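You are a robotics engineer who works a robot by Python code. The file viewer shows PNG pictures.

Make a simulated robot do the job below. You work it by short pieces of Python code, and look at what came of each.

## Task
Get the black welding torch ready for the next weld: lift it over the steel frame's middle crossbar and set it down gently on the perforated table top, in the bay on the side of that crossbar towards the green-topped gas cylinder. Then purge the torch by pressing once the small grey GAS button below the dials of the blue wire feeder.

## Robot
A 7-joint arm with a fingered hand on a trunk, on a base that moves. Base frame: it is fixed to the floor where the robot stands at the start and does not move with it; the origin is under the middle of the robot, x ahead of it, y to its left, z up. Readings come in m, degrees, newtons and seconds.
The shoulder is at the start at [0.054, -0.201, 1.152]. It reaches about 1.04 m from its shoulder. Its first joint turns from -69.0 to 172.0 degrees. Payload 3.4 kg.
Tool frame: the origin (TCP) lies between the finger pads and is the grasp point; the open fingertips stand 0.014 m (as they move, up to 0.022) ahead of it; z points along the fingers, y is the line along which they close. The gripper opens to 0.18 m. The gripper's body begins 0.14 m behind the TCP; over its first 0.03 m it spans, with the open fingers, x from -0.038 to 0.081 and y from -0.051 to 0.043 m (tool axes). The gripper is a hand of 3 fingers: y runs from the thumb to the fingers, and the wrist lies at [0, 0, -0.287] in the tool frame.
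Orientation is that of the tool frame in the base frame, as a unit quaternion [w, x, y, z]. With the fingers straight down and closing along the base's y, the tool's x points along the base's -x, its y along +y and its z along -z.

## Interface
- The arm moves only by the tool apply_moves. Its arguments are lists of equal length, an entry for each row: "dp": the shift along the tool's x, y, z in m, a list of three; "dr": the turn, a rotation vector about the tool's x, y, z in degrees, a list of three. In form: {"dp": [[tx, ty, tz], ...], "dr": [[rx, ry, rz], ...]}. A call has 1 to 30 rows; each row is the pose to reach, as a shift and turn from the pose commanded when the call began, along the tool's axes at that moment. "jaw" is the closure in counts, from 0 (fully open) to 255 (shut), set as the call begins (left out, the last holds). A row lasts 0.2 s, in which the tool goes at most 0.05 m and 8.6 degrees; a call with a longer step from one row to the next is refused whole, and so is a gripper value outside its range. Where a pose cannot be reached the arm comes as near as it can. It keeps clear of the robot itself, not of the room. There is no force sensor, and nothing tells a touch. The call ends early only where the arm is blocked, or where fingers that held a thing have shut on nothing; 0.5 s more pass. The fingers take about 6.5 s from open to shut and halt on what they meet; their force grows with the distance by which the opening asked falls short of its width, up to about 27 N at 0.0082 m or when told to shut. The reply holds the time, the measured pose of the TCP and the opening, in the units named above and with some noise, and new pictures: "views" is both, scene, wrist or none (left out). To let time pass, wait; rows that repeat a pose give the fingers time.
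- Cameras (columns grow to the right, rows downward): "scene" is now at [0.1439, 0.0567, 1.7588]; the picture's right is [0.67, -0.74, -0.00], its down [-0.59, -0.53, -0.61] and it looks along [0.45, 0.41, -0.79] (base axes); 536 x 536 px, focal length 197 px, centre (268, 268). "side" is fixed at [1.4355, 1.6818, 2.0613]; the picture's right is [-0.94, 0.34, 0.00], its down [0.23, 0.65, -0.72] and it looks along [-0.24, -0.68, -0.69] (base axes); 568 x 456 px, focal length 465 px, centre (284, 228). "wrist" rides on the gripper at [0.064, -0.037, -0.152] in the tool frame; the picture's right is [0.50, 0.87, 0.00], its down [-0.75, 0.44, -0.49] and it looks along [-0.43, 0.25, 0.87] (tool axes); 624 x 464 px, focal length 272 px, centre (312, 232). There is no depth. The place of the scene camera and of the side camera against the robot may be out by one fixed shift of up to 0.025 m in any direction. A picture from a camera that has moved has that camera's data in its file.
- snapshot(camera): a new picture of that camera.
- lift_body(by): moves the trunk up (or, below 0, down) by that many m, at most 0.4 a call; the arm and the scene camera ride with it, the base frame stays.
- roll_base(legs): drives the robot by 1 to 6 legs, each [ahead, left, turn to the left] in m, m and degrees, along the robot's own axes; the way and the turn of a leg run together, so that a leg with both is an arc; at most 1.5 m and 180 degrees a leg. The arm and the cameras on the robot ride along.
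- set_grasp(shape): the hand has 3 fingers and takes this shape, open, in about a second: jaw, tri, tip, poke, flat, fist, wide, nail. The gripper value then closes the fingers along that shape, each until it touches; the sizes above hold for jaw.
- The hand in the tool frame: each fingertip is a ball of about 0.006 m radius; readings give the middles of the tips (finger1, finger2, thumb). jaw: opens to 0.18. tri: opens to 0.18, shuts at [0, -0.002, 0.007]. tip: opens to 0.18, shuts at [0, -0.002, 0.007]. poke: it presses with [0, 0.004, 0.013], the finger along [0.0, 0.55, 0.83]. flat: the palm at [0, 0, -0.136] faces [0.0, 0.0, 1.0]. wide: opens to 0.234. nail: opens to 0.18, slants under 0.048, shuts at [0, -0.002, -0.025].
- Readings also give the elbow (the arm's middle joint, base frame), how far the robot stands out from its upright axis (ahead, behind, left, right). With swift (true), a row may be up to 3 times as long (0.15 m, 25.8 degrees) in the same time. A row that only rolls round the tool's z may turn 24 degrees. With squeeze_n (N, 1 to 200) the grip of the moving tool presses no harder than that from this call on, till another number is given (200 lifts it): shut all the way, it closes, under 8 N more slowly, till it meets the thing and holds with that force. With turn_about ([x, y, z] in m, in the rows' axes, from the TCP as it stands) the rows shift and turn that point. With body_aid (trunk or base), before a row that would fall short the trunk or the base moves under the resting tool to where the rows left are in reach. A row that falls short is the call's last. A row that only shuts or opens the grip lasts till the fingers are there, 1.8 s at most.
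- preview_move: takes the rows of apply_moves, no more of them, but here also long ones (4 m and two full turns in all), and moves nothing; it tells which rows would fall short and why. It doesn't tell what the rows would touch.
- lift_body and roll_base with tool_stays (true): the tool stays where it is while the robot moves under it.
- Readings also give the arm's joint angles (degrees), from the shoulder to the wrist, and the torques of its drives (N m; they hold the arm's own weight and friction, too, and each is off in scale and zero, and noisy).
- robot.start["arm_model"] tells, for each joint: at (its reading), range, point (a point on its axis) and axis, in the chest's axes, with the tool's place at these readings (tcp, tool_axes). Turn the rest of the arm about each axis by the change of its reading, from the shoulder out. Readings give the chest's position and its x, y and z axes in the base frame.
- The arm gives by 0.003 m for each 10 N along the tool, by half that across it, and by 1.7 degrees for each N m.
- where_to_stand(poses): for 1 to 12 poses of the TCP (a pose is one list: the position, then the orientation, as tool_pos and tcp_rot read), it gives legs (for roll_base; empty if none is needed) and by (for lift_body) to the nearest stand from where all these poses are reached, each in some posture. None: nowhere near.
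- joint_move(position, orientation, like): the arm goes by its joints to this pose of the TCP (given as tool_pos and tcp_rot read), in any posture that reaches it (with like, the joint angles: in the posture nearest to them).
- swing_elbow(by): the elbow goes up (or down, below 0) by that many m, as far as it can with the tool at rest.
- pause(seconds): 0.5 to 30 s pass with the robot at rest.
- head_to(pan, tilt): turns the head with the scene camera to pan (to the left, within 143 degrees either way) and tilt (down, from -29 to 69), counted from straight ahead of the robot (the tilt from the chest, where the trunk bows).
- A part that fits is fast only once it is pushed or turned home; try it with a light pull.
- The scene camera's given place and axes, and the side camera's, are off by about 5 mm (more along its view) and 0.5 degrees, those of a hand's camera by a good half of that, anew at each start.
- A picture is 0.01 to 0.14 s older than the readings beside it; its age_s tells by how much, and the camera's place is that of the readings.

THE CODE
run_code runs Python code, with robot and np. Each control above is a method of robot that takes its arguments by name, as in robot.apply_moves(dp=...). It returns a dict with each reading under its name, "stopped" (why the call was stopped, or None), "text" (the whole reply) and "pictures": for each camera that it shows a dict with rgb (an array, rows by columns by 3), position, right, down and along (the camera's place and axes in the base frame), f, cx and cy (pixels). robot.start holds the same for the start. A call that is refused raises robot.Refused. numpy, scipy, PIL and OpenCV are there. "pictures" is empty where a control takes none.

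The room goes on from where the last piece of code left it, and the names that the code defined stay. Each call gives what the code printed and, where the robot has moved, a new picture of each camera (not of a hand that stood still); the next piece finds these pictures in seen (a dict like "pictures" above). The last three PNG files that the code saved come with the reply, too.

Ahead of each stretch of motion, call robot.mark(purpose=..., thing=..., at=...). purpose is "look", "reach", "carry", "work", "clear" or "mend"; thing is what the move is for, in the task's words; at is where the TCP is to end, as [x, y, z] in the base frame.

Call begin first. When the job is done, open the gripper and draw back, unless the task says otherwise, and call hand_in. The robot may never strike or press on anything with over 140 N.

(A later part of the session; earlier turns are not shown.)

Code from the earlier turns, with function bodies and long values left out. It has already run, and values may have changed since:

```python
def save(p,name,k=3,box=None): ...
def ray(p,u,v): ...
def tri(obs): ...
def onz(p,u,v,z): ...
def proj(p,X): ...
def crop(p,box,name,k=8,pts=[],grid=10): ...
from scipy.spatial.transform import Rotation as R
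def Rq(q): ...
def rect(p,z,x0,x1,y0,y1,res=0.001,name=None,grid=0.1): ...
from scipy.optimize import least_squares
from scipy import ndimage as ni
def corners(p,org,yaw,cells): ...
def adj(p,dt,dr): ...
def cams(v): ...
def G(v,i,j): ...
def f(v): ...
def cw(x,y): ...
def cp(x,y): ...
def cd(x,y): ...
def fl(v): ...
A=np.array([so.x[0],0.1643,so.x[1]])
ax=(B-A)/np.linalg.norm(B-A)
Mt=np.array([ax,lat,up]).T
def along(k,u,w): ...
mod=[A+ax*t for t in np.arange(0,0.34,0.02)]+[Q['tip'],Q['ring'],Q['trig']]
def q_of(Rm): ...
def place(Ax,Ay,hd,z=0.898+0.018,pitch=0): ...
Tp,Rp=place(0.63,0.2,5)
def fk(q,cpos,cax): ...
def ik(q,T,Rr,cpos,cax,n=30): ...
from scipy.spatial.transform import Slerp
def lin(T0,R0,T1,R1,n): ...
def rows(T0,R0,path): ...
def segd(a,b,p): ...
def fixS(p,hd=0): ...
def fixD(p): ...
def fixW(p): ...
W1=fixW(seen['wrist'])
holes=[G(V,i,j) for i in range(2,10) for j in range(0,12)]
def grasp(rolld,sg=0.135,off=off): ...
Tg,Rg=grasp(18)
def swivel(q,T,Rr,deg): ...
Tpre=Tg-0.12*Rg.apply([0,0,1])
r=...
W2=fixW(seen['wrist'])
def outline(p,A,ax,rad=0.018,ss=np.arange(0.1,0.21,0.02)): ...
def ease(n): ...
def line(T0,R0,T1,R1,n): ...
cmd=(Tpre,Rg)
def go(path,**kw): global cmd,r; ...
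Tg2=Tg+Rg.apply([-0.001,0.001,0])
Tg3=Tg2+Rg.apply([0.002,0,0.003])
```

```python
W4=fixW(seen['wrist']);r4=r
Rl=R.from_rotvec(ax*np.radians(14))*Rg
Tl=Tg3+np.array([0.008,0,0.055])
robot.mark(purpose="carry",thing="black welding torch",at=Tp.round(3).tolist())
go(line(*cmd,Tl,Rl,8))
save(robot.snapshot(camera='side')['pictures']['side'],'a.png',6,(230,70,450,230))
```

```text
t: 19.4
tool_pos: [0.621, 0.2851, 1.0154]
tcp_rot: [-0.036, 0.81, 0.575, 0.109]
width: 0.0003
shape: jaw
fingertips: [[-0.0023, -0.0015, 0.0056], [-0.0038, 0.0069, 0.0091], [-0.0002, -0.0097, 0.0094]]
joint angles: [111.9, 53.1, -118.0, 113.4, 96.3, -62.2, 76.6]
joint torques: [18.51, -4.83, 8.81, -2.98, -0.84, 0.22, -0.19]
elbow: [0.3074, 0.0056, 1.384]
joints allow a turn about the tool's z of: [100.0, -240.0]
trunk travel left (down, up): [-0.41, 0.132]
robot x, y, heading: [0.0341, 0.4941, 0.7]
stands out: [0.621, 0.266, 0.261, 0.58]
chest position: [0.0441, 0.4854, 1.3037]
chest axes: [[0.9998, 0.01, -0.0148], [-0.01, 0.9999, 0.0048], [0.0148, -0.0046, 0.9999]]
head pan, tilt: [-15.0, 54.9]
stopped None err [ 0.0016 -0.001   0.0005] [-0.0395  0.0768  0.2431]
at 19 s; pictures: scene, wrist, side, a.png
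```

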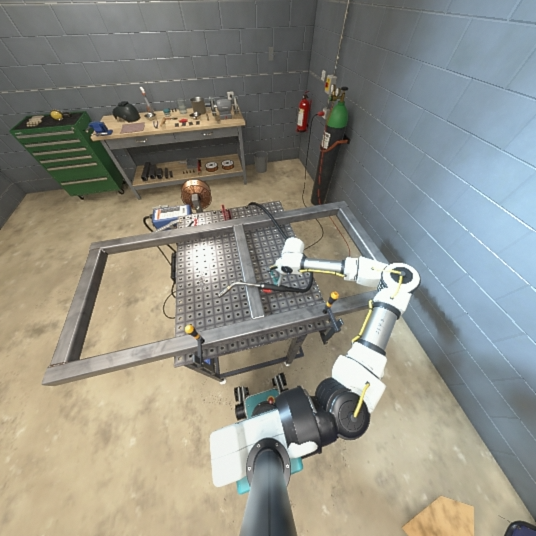

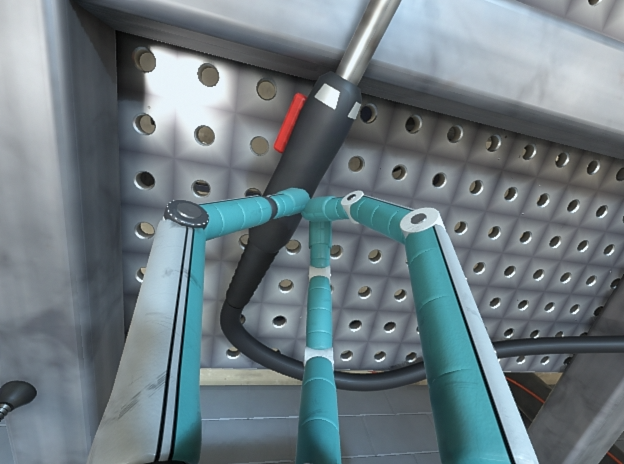

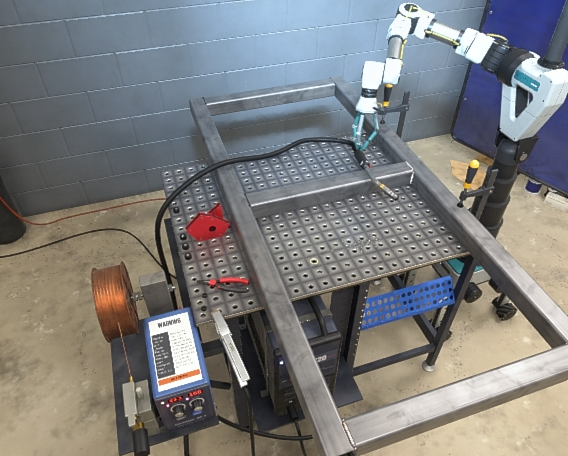

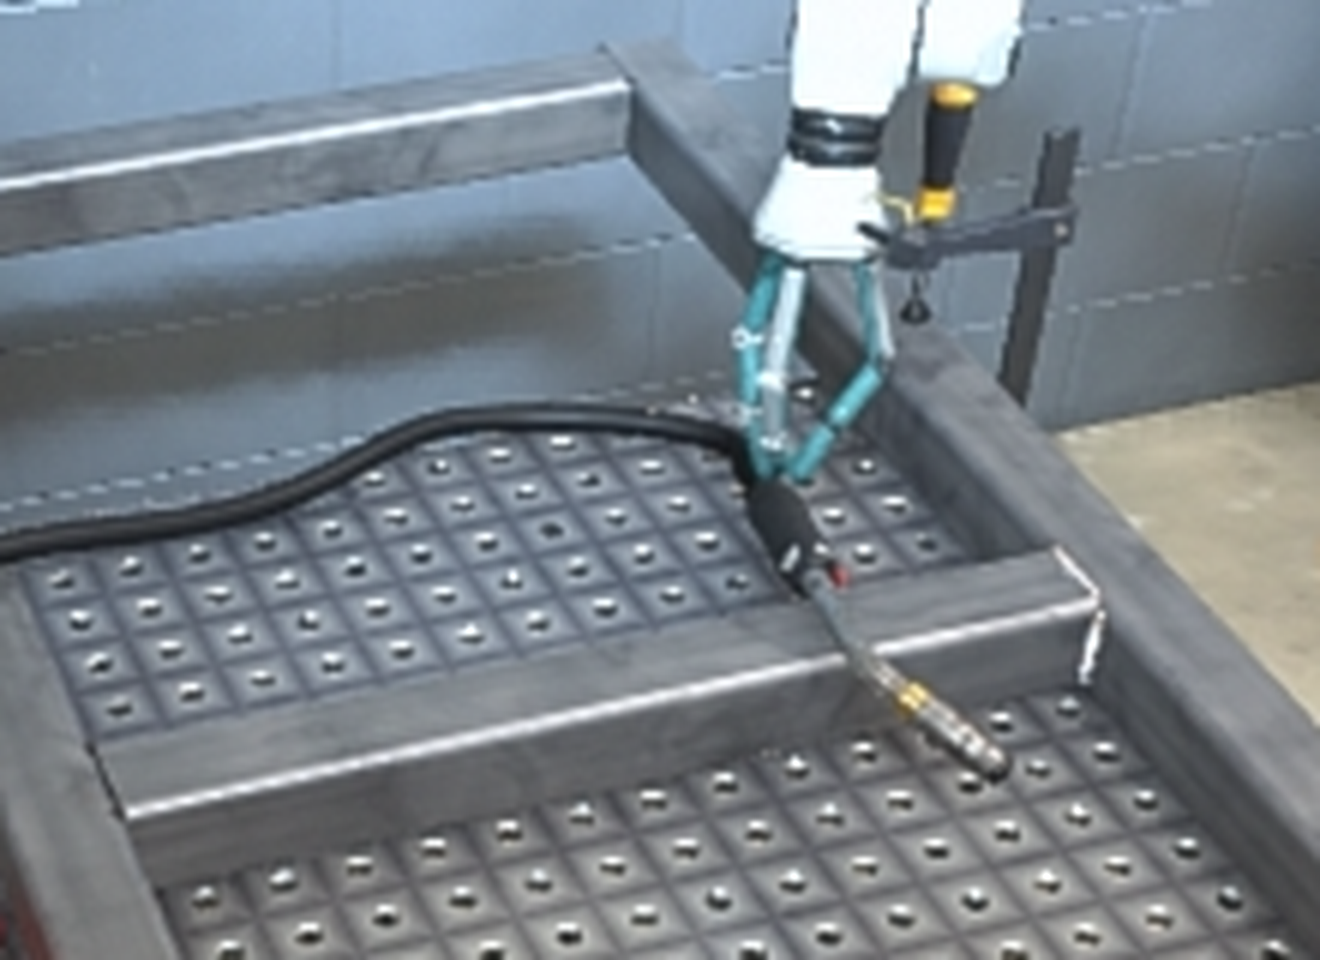

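```python
W5=fixW(seen['wrist']);D5=fixD(seen['side']);S5=fixS(seen['scene'])
crop(W5,(190,0,430,340),'a.png',4,mod+outline(W5,A,ax,0.017))
crop(D5,(320,120,430,220),'b.png',12,mod)
crop(S5,(205,255,325,315),'c.png',12,mod)
```

```text
at 19 s; pictures: a.png, b.png, c.png
```

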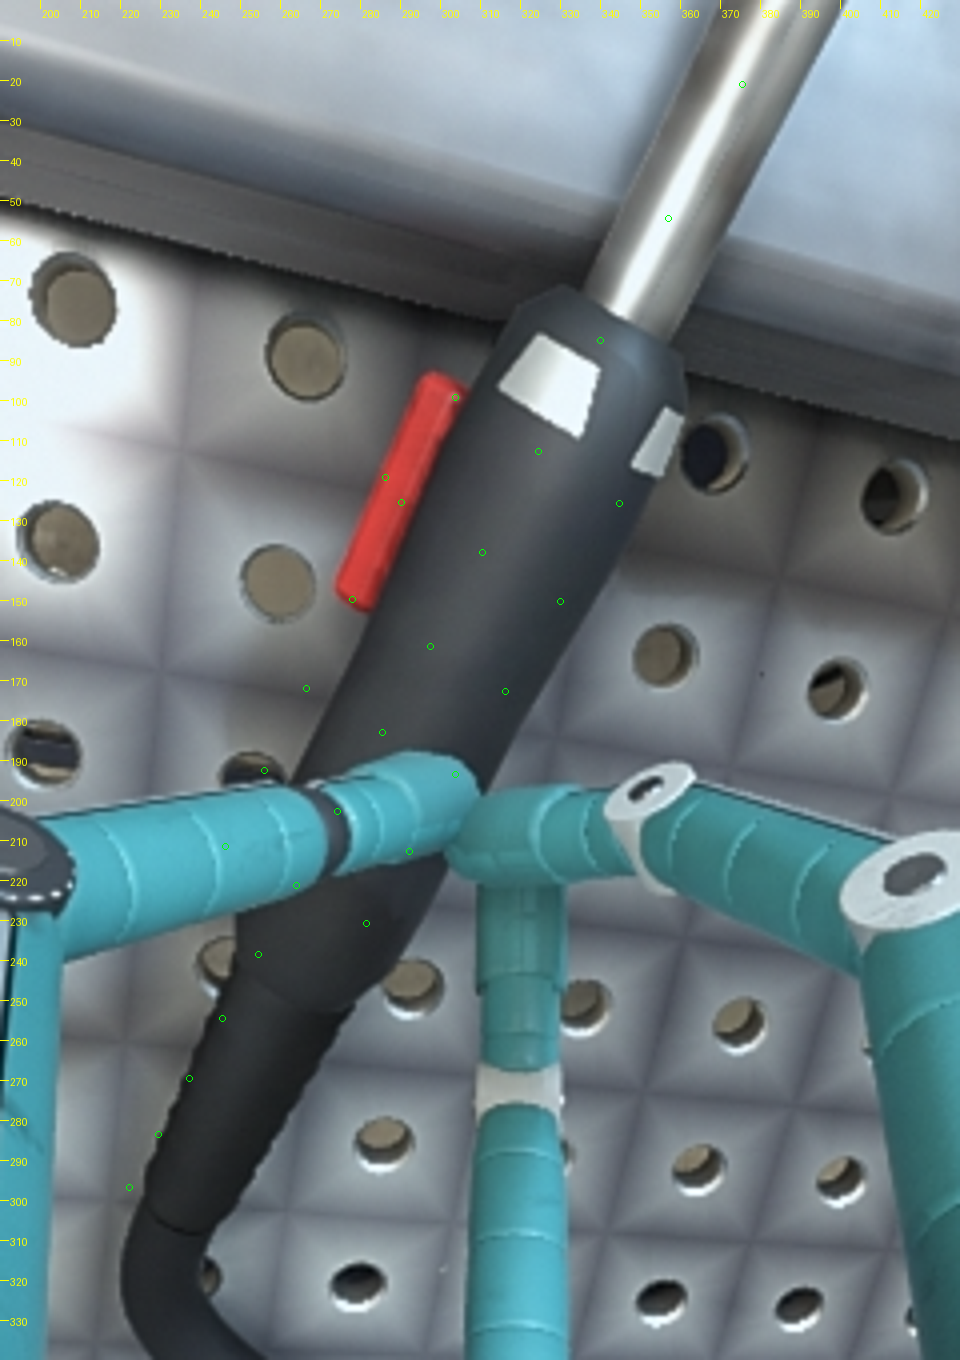

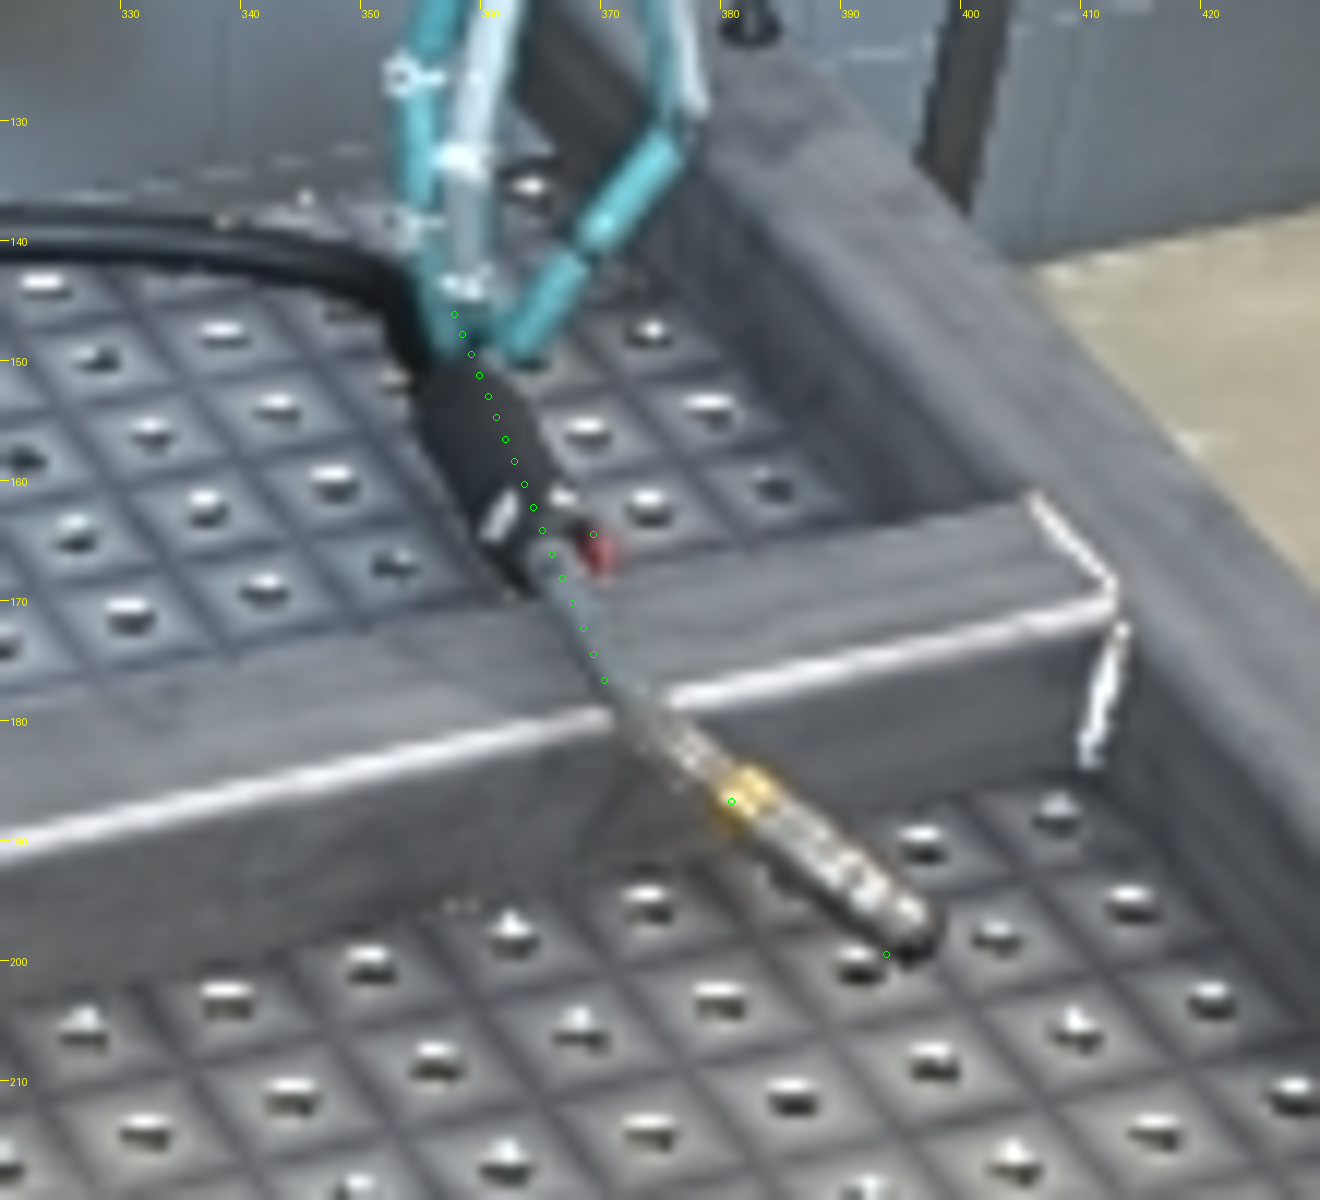

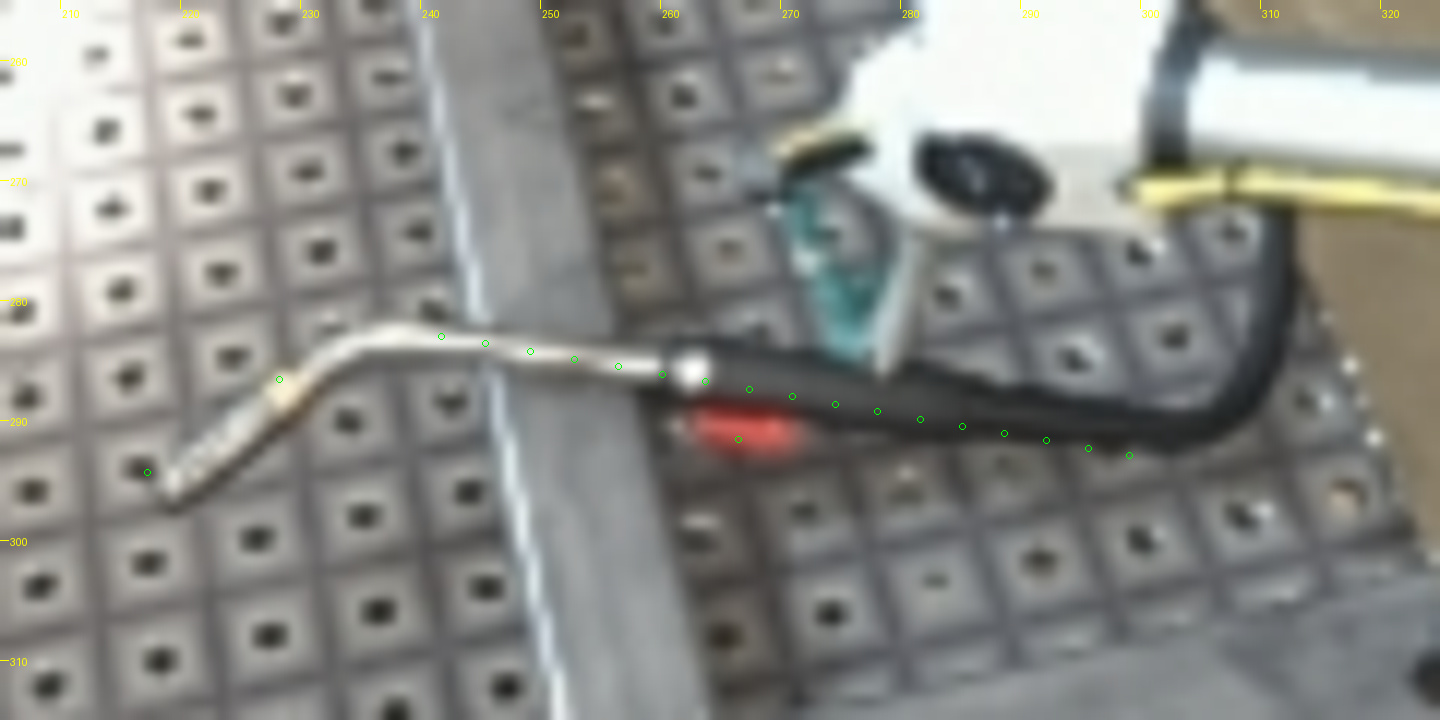

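```python
T4=np.array(r4['tool_pos']);R4=Rq(r4['tcp_rot'])
crop(W4,(190,0,470,360),'a.png',4,mod+outline(W4,A,ax,0.017)+list(T4+R4.apply(r4['fingertips'])))
print(R4.inv().apply(A+0.135*ax-T4))
```

```text
[-0.002  -0.009   0.0036]
at 19 s; pictures: a.png
```

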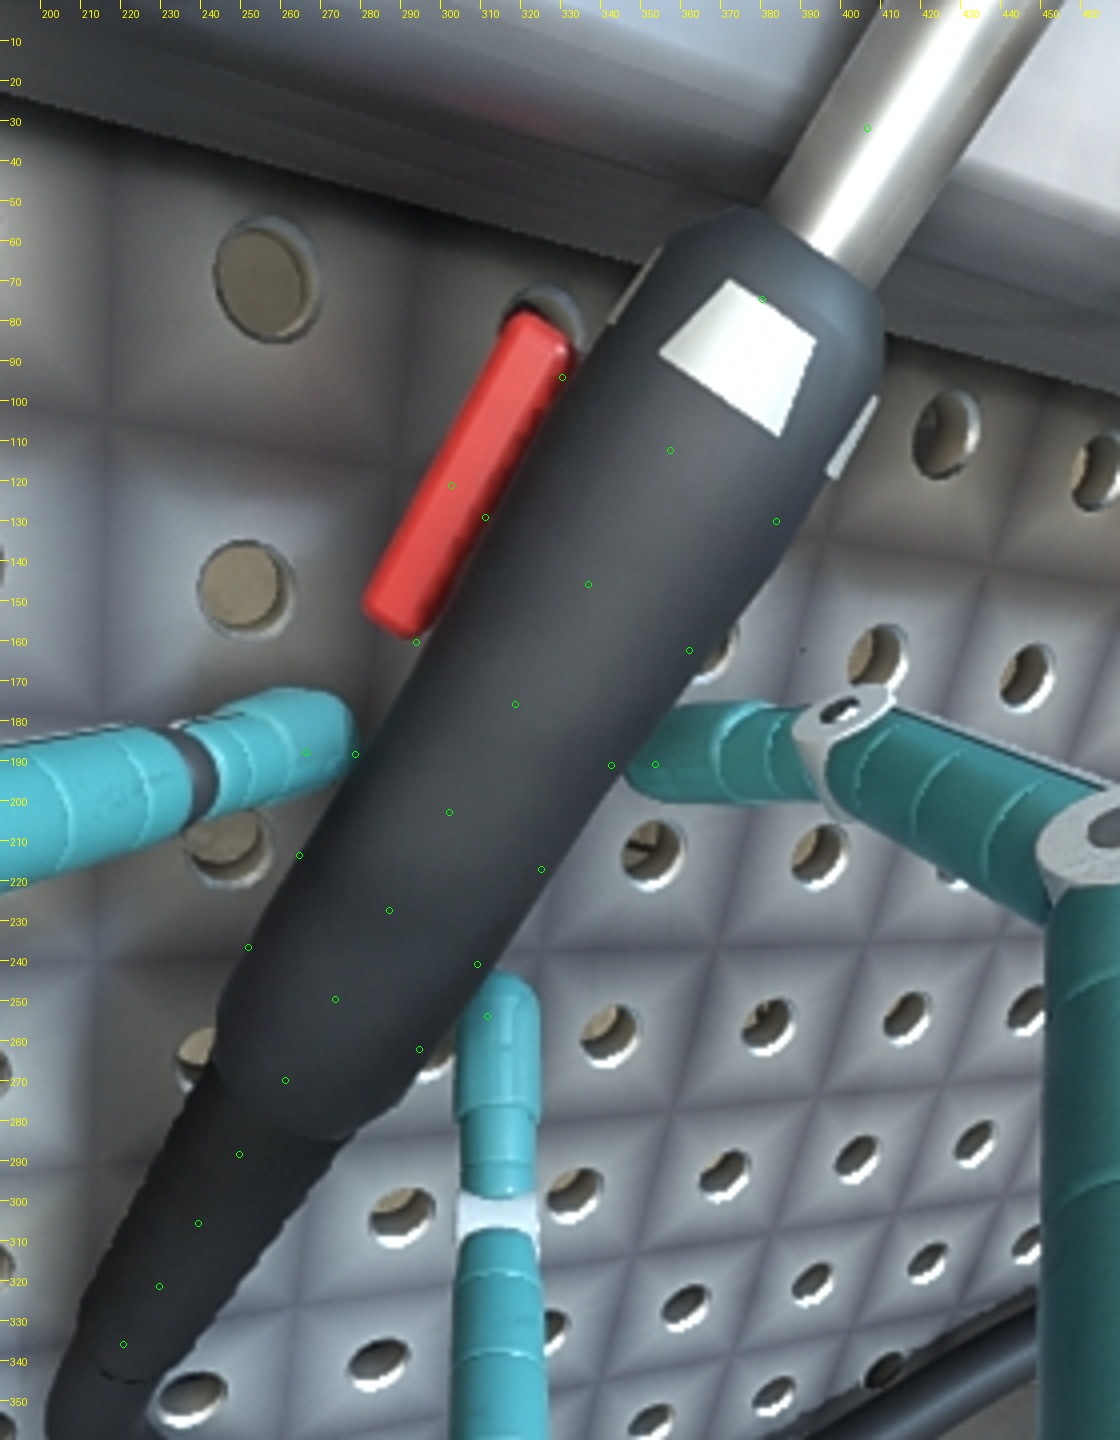

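```python
def fitaxis(lo,rear,A0,ax0):
    def un(v):
        h,p=v[3:5];return v[:3],np.array([np.cos(h)*np.cos(p),np.sin(h)*np.cos(p),np.sin(p)])
    def fl(v):
        A,a=un(v);B=A+0.25*a;r=[]
        for p,u,w in lo:
            a_=proj(p,A);b=proj(p,B);n=(b-a_)/np.linalg.norm(b-a_)
            r.append(n[0]*(w-a_[1])-n[1]*(u-a_[0]))
        for p,u,w,s_ in rear: r+=list(proj(p,A+s_*a)-[u,w])
        return r
    so=least_squares(fl,[*A0,np.arctan2(ax0[1],ax0[0]),np.arcsin(ax0[2])]);print(so.x[:3],np.degrees(so.x[3:]),np.round(so.fun,2))
    return un(so.x)
w5=lambda x,y:(W5,190+x/4,y/4); s5=lambda x,y:(S5,205+x/12,255+y/12); d5=lambda x,y:(D5,*cd(x,y))
A2,ax2=fitaxis([w5(297,990),w5(457,652),w5(631,315),w5(781,0),s5(430,337),s5(650,362),s5(1000,410),s5(1140,428),d5(548,560),d5(610,680),d5(470,420)],[(*w5(173,1218),0)],A,ax)
lat2=np.cross([0,0,1],ax2);lat2/=np.linalg.norm(lat2);up2=np.cross(ax2,lat2);M2=np.array([ax2,lat2,up2]).T
for nm,o in (('tip',[s5(165,495),d5(915,945)]),('trig rear',[w5(352,602),s5(800,435)]),('trig front',[w5(445,378),s5(692,425)])):
    X,e=tri(o);print(nm,X,(X-A2)@M2,e)
# old pose, from the two close wrist views
print('old trig rear',(tri([(W2,200+497/5,615/5),(W4,190+385/4,622/4),(W1,40+765/5,597/5)])[0]-A)@Mt)
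mod2=[A2+ax2*t for t in np.arange(0,0.34,0.02)]
crop(W5,(190,0,430,340),'a.png',4,mod2+outline(W5,A2,ax2,0.017)+[A2+M2@[0.153,0.021,-0.009]])
```

```text
[0.5737 0.1544 0.9236] [74.2474 12.512 ] [ 1.32 -0.56  0.81 -0.74  0.43  0.57  0.11  0.02  0.01  0.26  0.14  0.9   0.45]
tip [0.6246 0.5899 0.9791] [ 0.4347  0.0693 -0.0396] [0.001 0.001]
trig rear [0.5963 0.315  0.9535] [ 0.1633  0.0219 -0.0056] [0.0023 0.0023]
trig front [0.6079 0.3586 0.9628] [ 0.2094  0.0225 -0.0063] [0.0009 0.0009]
old trig rear [ 0.1585  0.0202 -0.0137]
at 19 s; pictures: a.png
```

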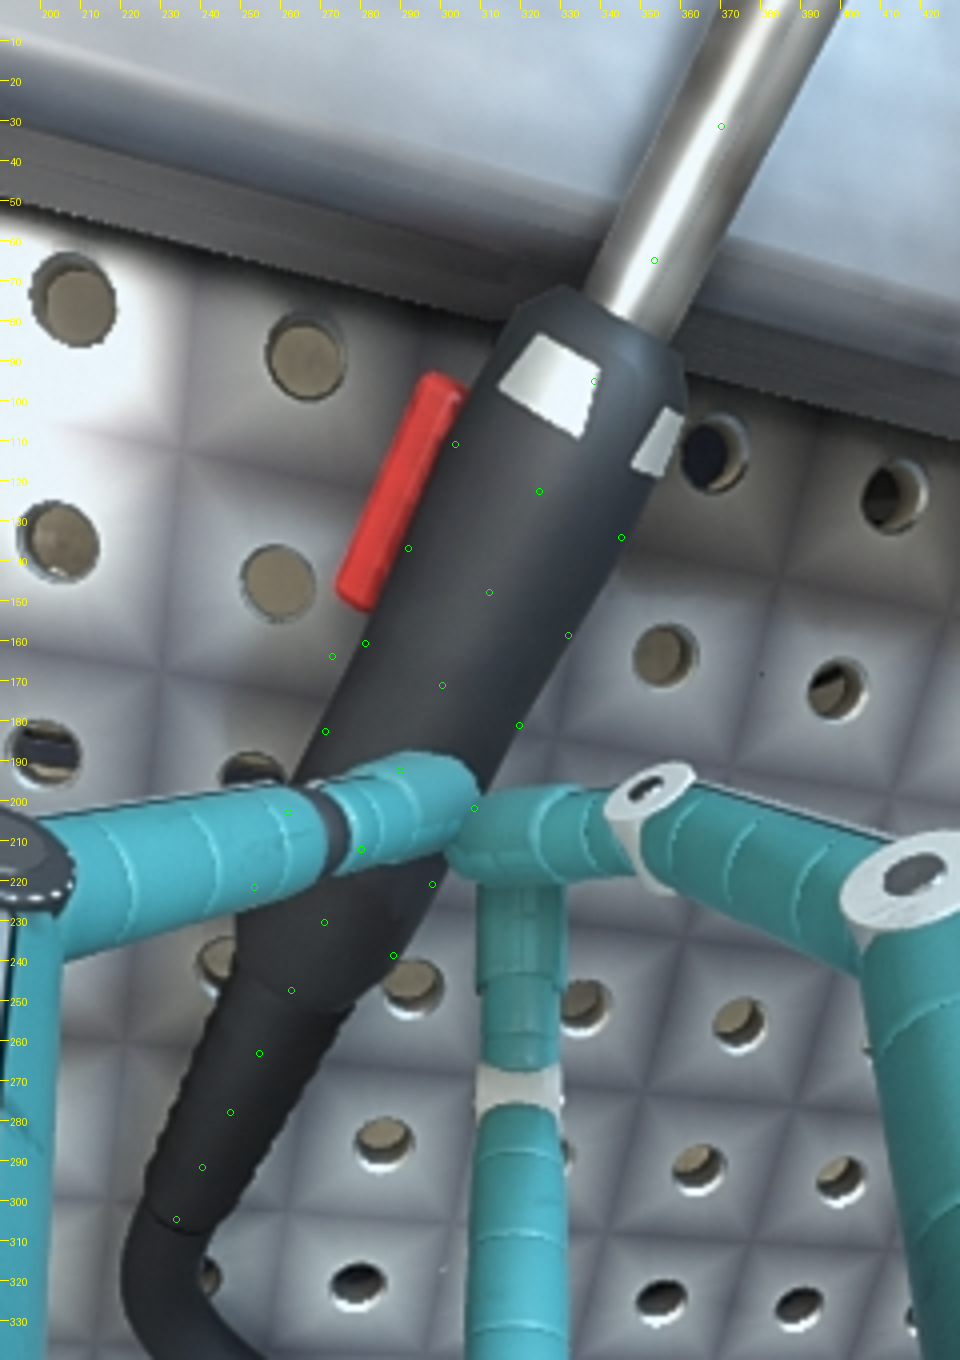

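```python
rl=np.radians(12);tz2=-(up2*np.cos(rl)+lat2*np.sin(rl));Rg2=R.from_matrix(np.array([ax2,np.cross(tz2,ax2),tz2]).T)
off2=np.array([0,-0.0065,-0.011]);sg=0.149
Tg4=A2+sg*ax2-Rg2.apply(off2)
robot.mark(purpose="mend",thing="black welding torch",at=Tg4.round(3).tolist())
mid=Tg4-0.048*tz2
go(lin(*cmd,mid,Rg2,12)+line(mid,Rg2,Tg4,Rg2,7),jaw=150)
```

```text
t: 23.8
tool_pos: [0.6219, 0.2935, 0.9462]
tcp_rot: [0.016, 0.795, 0.588, 0.151]
width: 0.0743
shape: jaw
fingertips: [[0.0371, 0.0218, 0.0067], [-0.0382, 0.0218, 0.0069], [-0.0002, -0.0428, 0.007]]
joint angles: [104.7, 53.5, -122.9, 118.7, 74.8, -53.2, 87.1]
joint torques: [17.74, -3.54, 8.78, -1.85, -1.04, 0.21, -0.11]
elbow: [0.3125, 0.0012, 1.347]
joints allow a turn about the tool's z of: [90.0, -260.0]
trunk travel left (down, up): [-0.41, 0.132]
robot x, y, heading: [0.0341, 0.4941, 0.7]
stands out: [0.634, 0.266, 0.261, 0.582]
chest position: [0.0429, 0.4869, 1.3055]
chest axes: [[0.9998, 0.01, -0.0143], [-0.01, 0.9999, 0.0048], [0.0144, -0.0046, 0.9999]]
head pan, tilt: [-15.0, 54.9]
stopped None err [-0.0002 -0.0005 -0.0005] [ 0.2501 -0.0753  0.075 ]
at 24 s; pictures: scene, wrist, side
```

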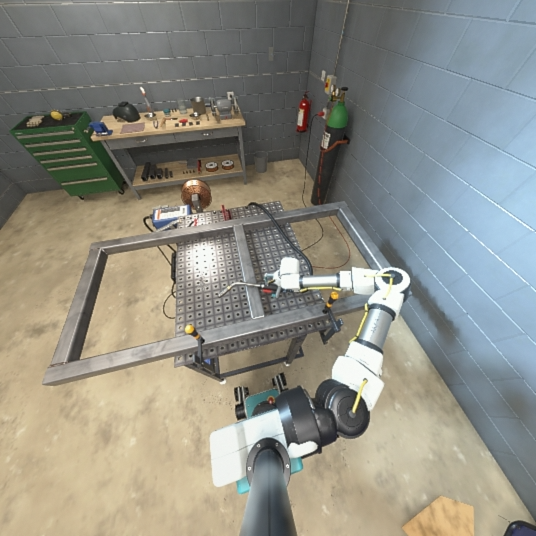

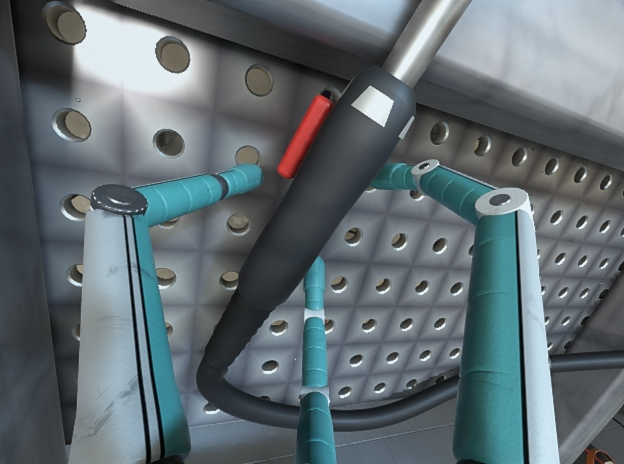

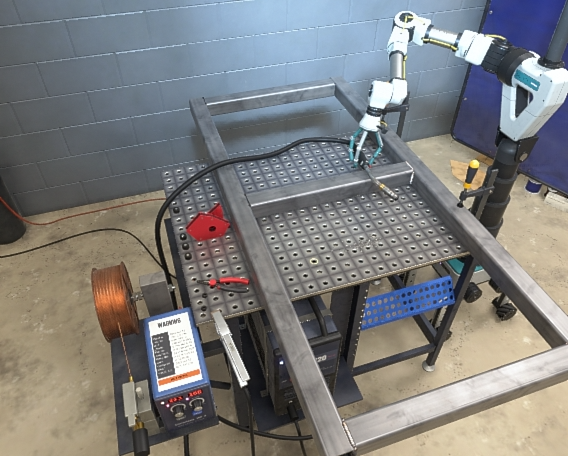

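```python
W6=fixW(seen['wrist']);T6=np.array(r['tool_pos']);R6=Rq(r['tcp_rot'])
def redmask(p):
    a=p['rgb'].astype(int);m=(a[...,0]>130)&(a[...,0]>a[...,1]+70)&(a[...,0]>a[...,2]+70)
    l,n=ni.label(m);return l==np.argmax(np.bincount(l.ravel())[1:])+1
def redend(p):
    vv,uu=np.nonzero(redmask(p));X=np.c_[uu,vv]+0.5;c=X.mean(0);d=np.linalg.svd(X-c,full_matrices=False)[2][0];d*=np.sign(d[1]);t=(X-c)@d
    return c+d*t.max(),c+d*t.min()
e5,e6=redend(W5),redend(W6)
Xr,e=tri([(W5,*e5[0]),(W6,*e6[0])]);tr=R6.inv().apply(Xr-T6);print(tr,e)
if tr[0]>0.011:
    robot.mark(purpose="mend",thing="black welding torch",at=Tg4.round(3).tolist())
    go([cmd]*12,jaw=255)
```

```text
[ 0.0182 -0.0293 -0.0138] [0.0001 0.0001]
t: 30.1
tool_pos: [0.623, 0.2958, 0.945]
tcp_rot: [0.015, 0.794, 0.588, 0.15]
width: 0.019
shape: jaw
fingertips: [[0.0042, 0.0028, 0.0052], [-0.0025, 0.0047, 0.0063], [0.0002, -0.0206, 0.005]]
joint angles: [104.6, 53.4, -122.9, 118.7, 74.7, -53.3, 87.1]
joint torques: [22.21, -3.45, 12.04, -1.28, -1.51, 0.6, -0.12]
elbow: [0.3137, 0.0022, 1.3482]
joints allow a turn about the tool's z of: [90.0, -260.0]
trunk travel left (down, up): [-0.41, 0.132]
robot x, y, heading: [0.034, 0.4941, 0.7]
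stands out: [0.617, 0.266, 0.261, 0.582]
chest position: [0.0442, 0.4866, 1.3059]
chest axes: [[0.9998, 0.0101, -0.0153], [-0.01, 0.9999, 0.0051], [0.0154, -0.005, 0.9999]]
head pan, tilt: [-15.0, 54.9]
stopped None err [ 0.0009  0.0018 -0.0017] [0.2721 0.066  0.1576]
at 30 s; pictures: scene, wrist, side
```

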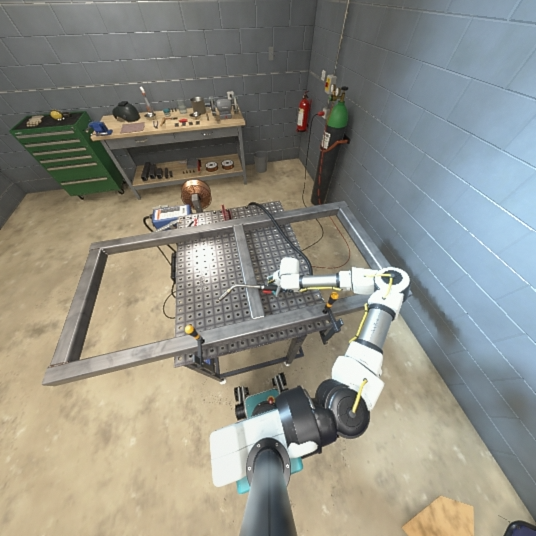

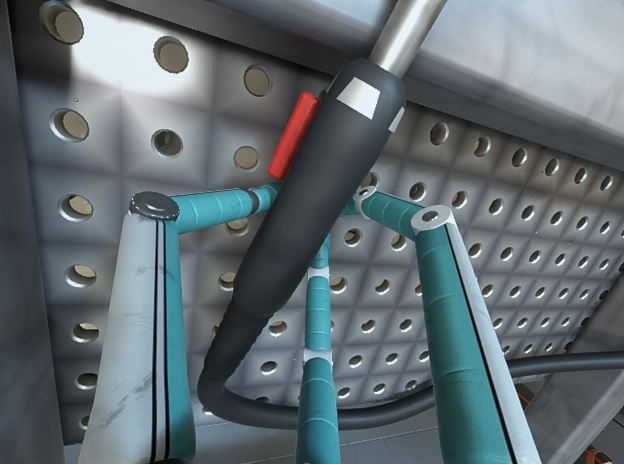

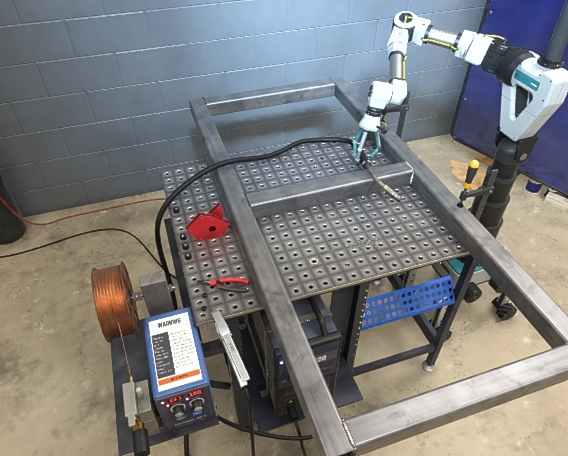

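```python
W7=fixW(seen['wrist']);D7=fixD(seen['side']);S7=fixS(seen['scene']);r7=r
T7=np.array(r['tool_pos']);R7=Rq(r['tcp_rot'])
crop(W7,(180,0,470,410),'a.png',4,mod2+outline(W7,A2,ax2,0.017)+list(T7+R7.apply(r['fingertips'])))
crop(D7,(320,120,430,220),'b.png',12,mod2)
crop(S7,(205,255,325,315),'c.png',12,mod2)
```

```text
at 30 s; pictures: a.png, b.png, c.png
```

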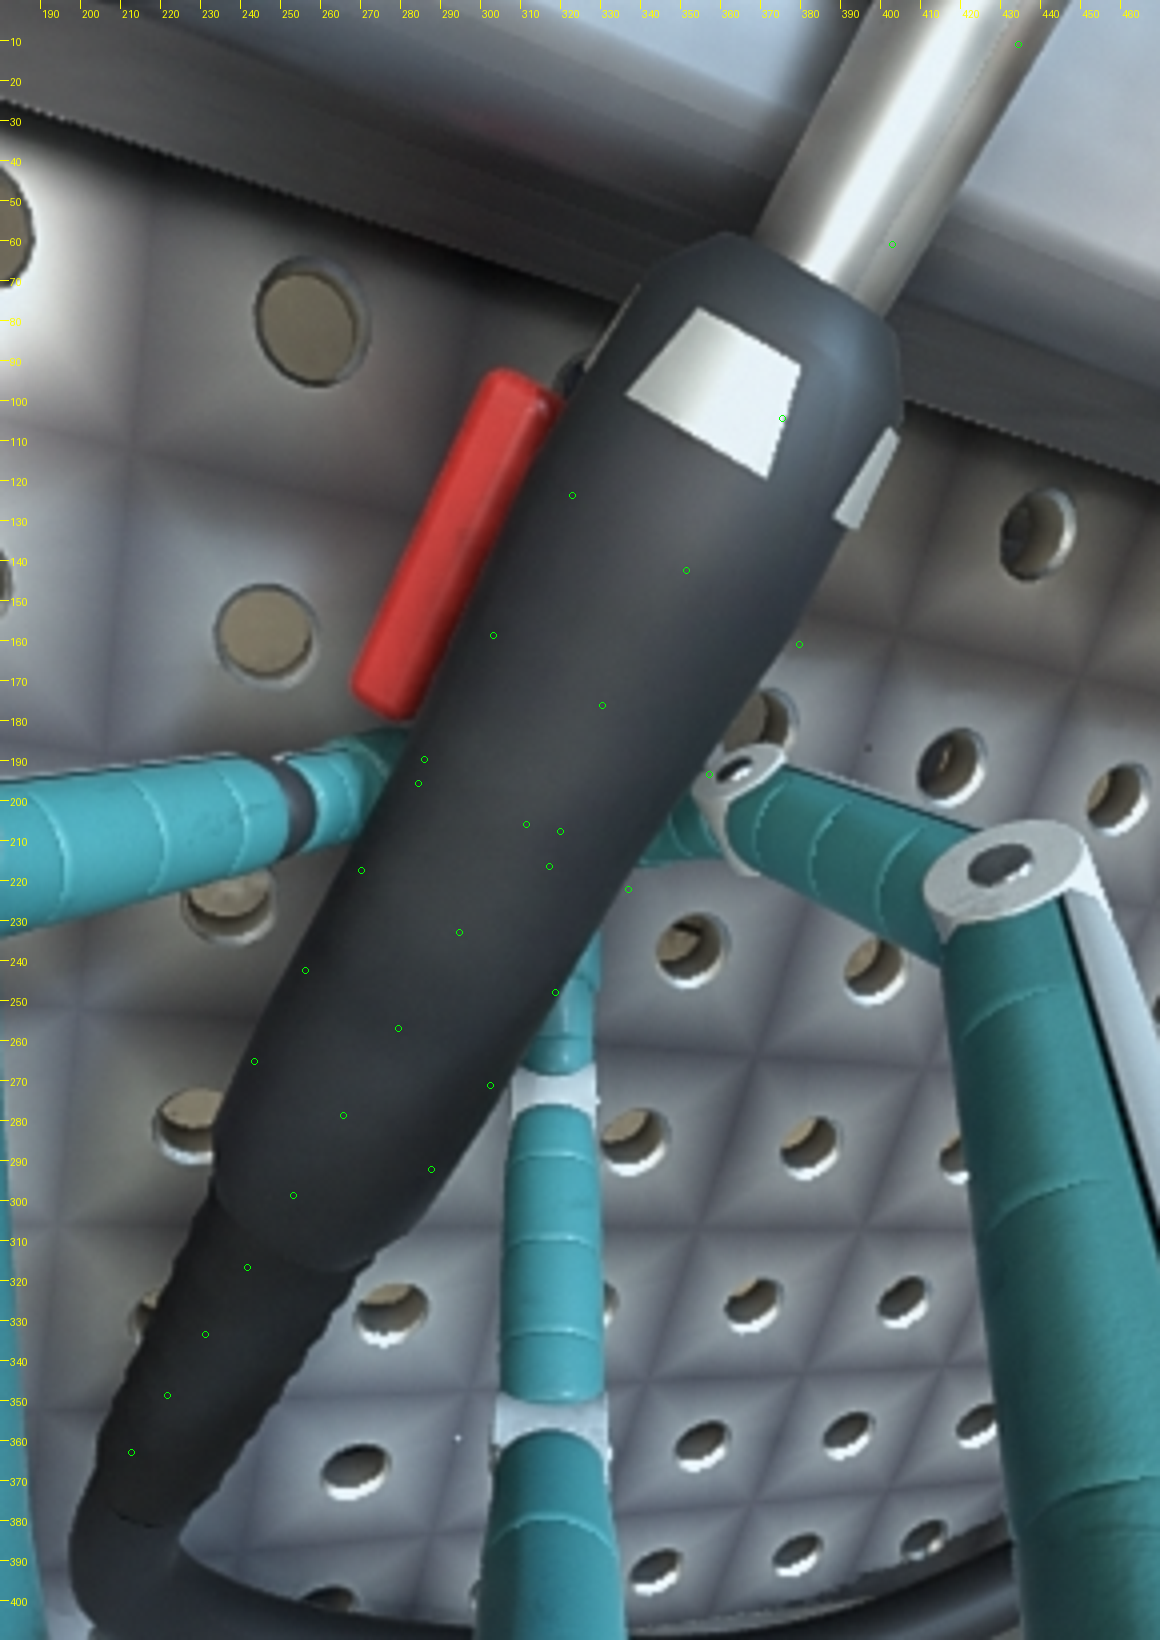

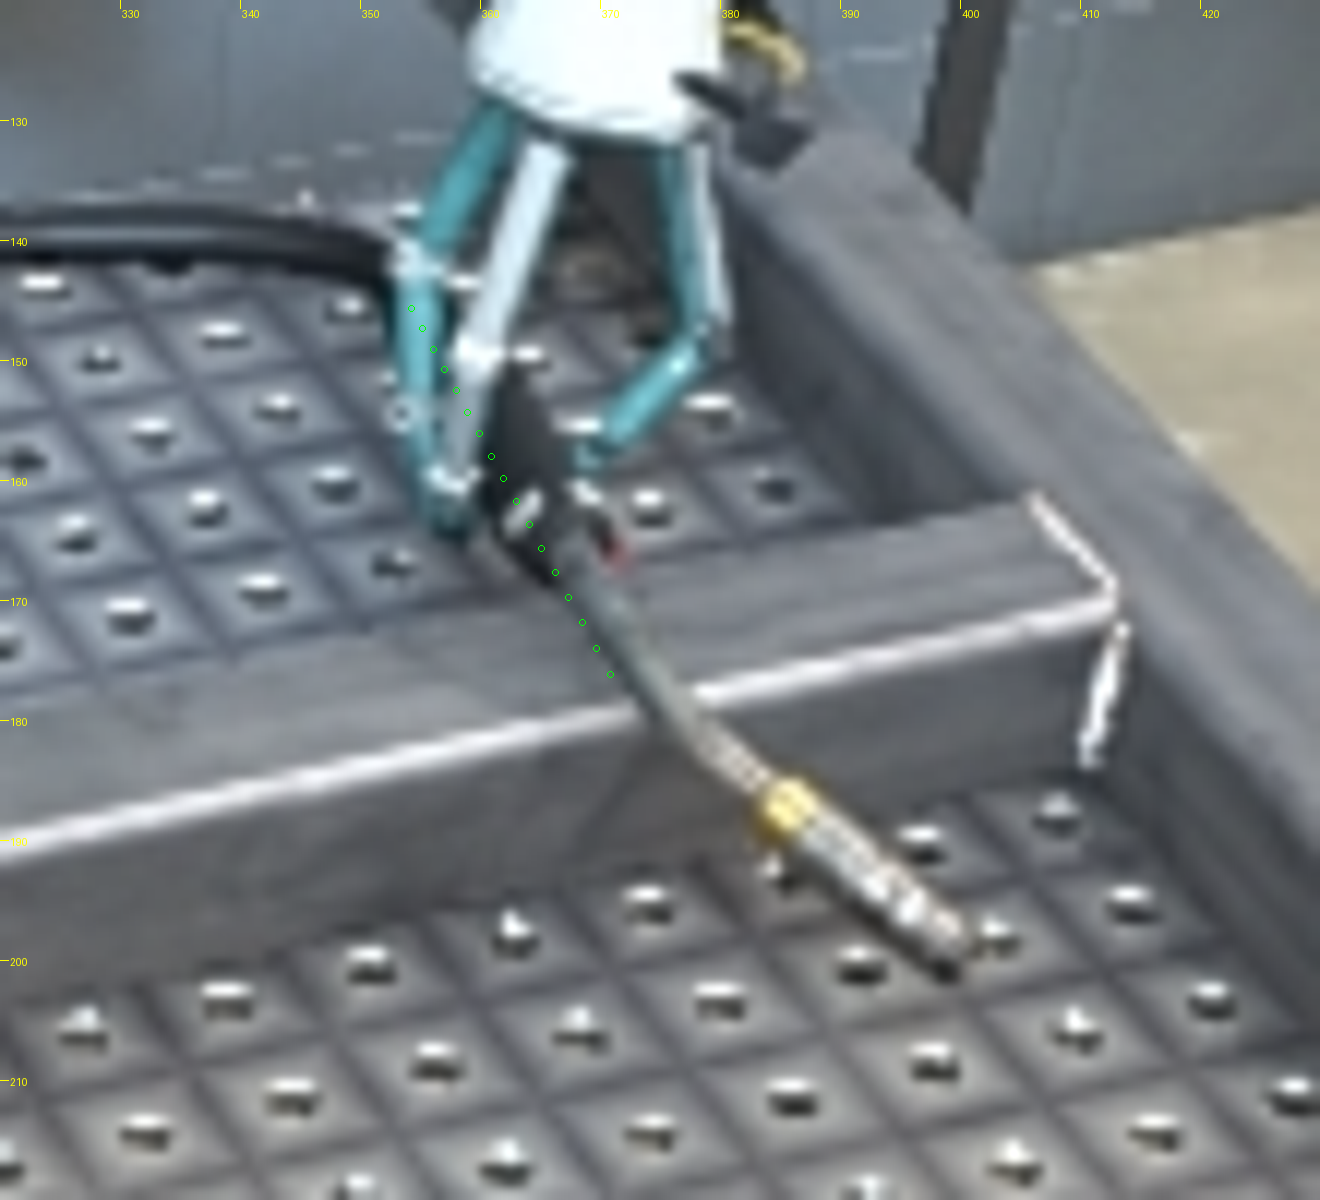

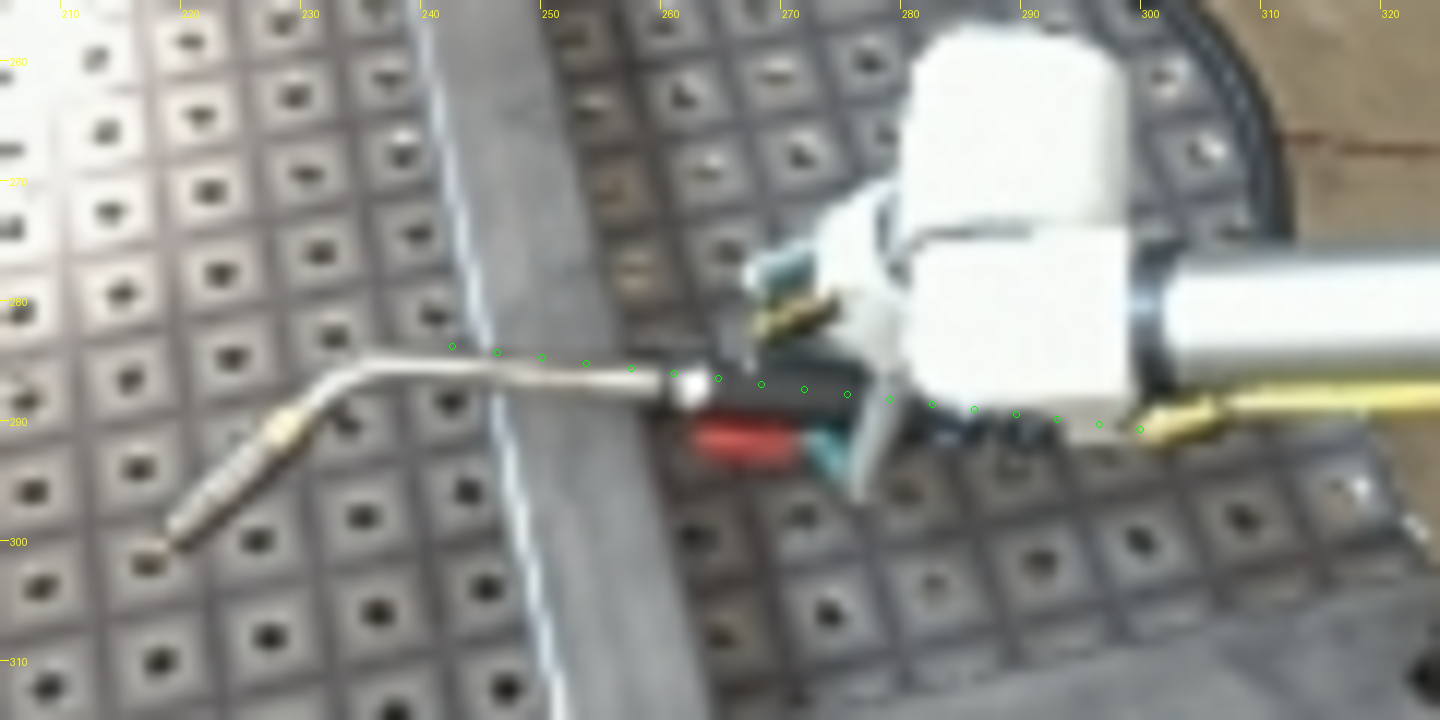

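```python
robot.mark(purpose="carry",thing="black welding torch",at=Tp.round(3).tolist())
Rl=R.from_rotvec(lat2*np.radians(3))*Rg2
go(line(*cmd,Tg4+[0,0,0.04],Rl,8))
def look3():
    global Wn,Dn,Sn,Tn,Rn
    Wn=fixW(robot.snapshot(camera='wrist')['pictures']['wrist']);Dn=fixD(robot.snapshot(camera='side')['pictures']['side']);Sn=fixS(robot.snapshot(camera='scene')['pictures']['scene'])
    Tn=np.array(r['tool_pos']);Rn=Rq(r['tcp_rot'])
look3()
crop(Dn,(280,100,430,220),'b.png',9)
crop(Sn,(205,225,335,315),'c.png',10)
```

```text
t: 33.1
tool_pos: [0.6217, 0.2963, 0.986]
tcp_rot: [0.032, 0.793, 0.594, 0.131]
width: 0.011
shape: jaw
fingertips: [[-0.0109, -0.0116, -0.0029], [0.0171, 0.0007, 0.0004], [0.0, -0.0132, 0.0031]]
joint angles: [109.6, 52.2, -121.6, 119.9, 79.9, -59.3, 86.2]
joint torques: [21.93, -3.14, 11.71, -2.53, -1.55, 0.32, 0.08]
elbow: [0.3117, 0.0065, 1.3734]
joints allow a turn about the tool's z of: [80.0, -260.0]
trunk travel left (down, up): [-0.41, 0.132]
robot x, y, heading: [0.0341, 0.4941, 0.7]
stands out: [0.609, 0.265, 0.261, 0.576]
chest position: [0.0452, 0.4865, 1.3046]
chest axes: [[0.9998, 0.0101, -0.0158], [-0.01, 0.9999, 0.005], [0.0159, -0.0048, 0.9999]]
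head pan, tilt: [-15.0, 54.9]
stopped None err [-0.0004  0.0023 -0.0007] [ 0.2292 -0.1557  0.4455]
at 33 s; pictures: scene, wrist, side, b.png, c.png
```

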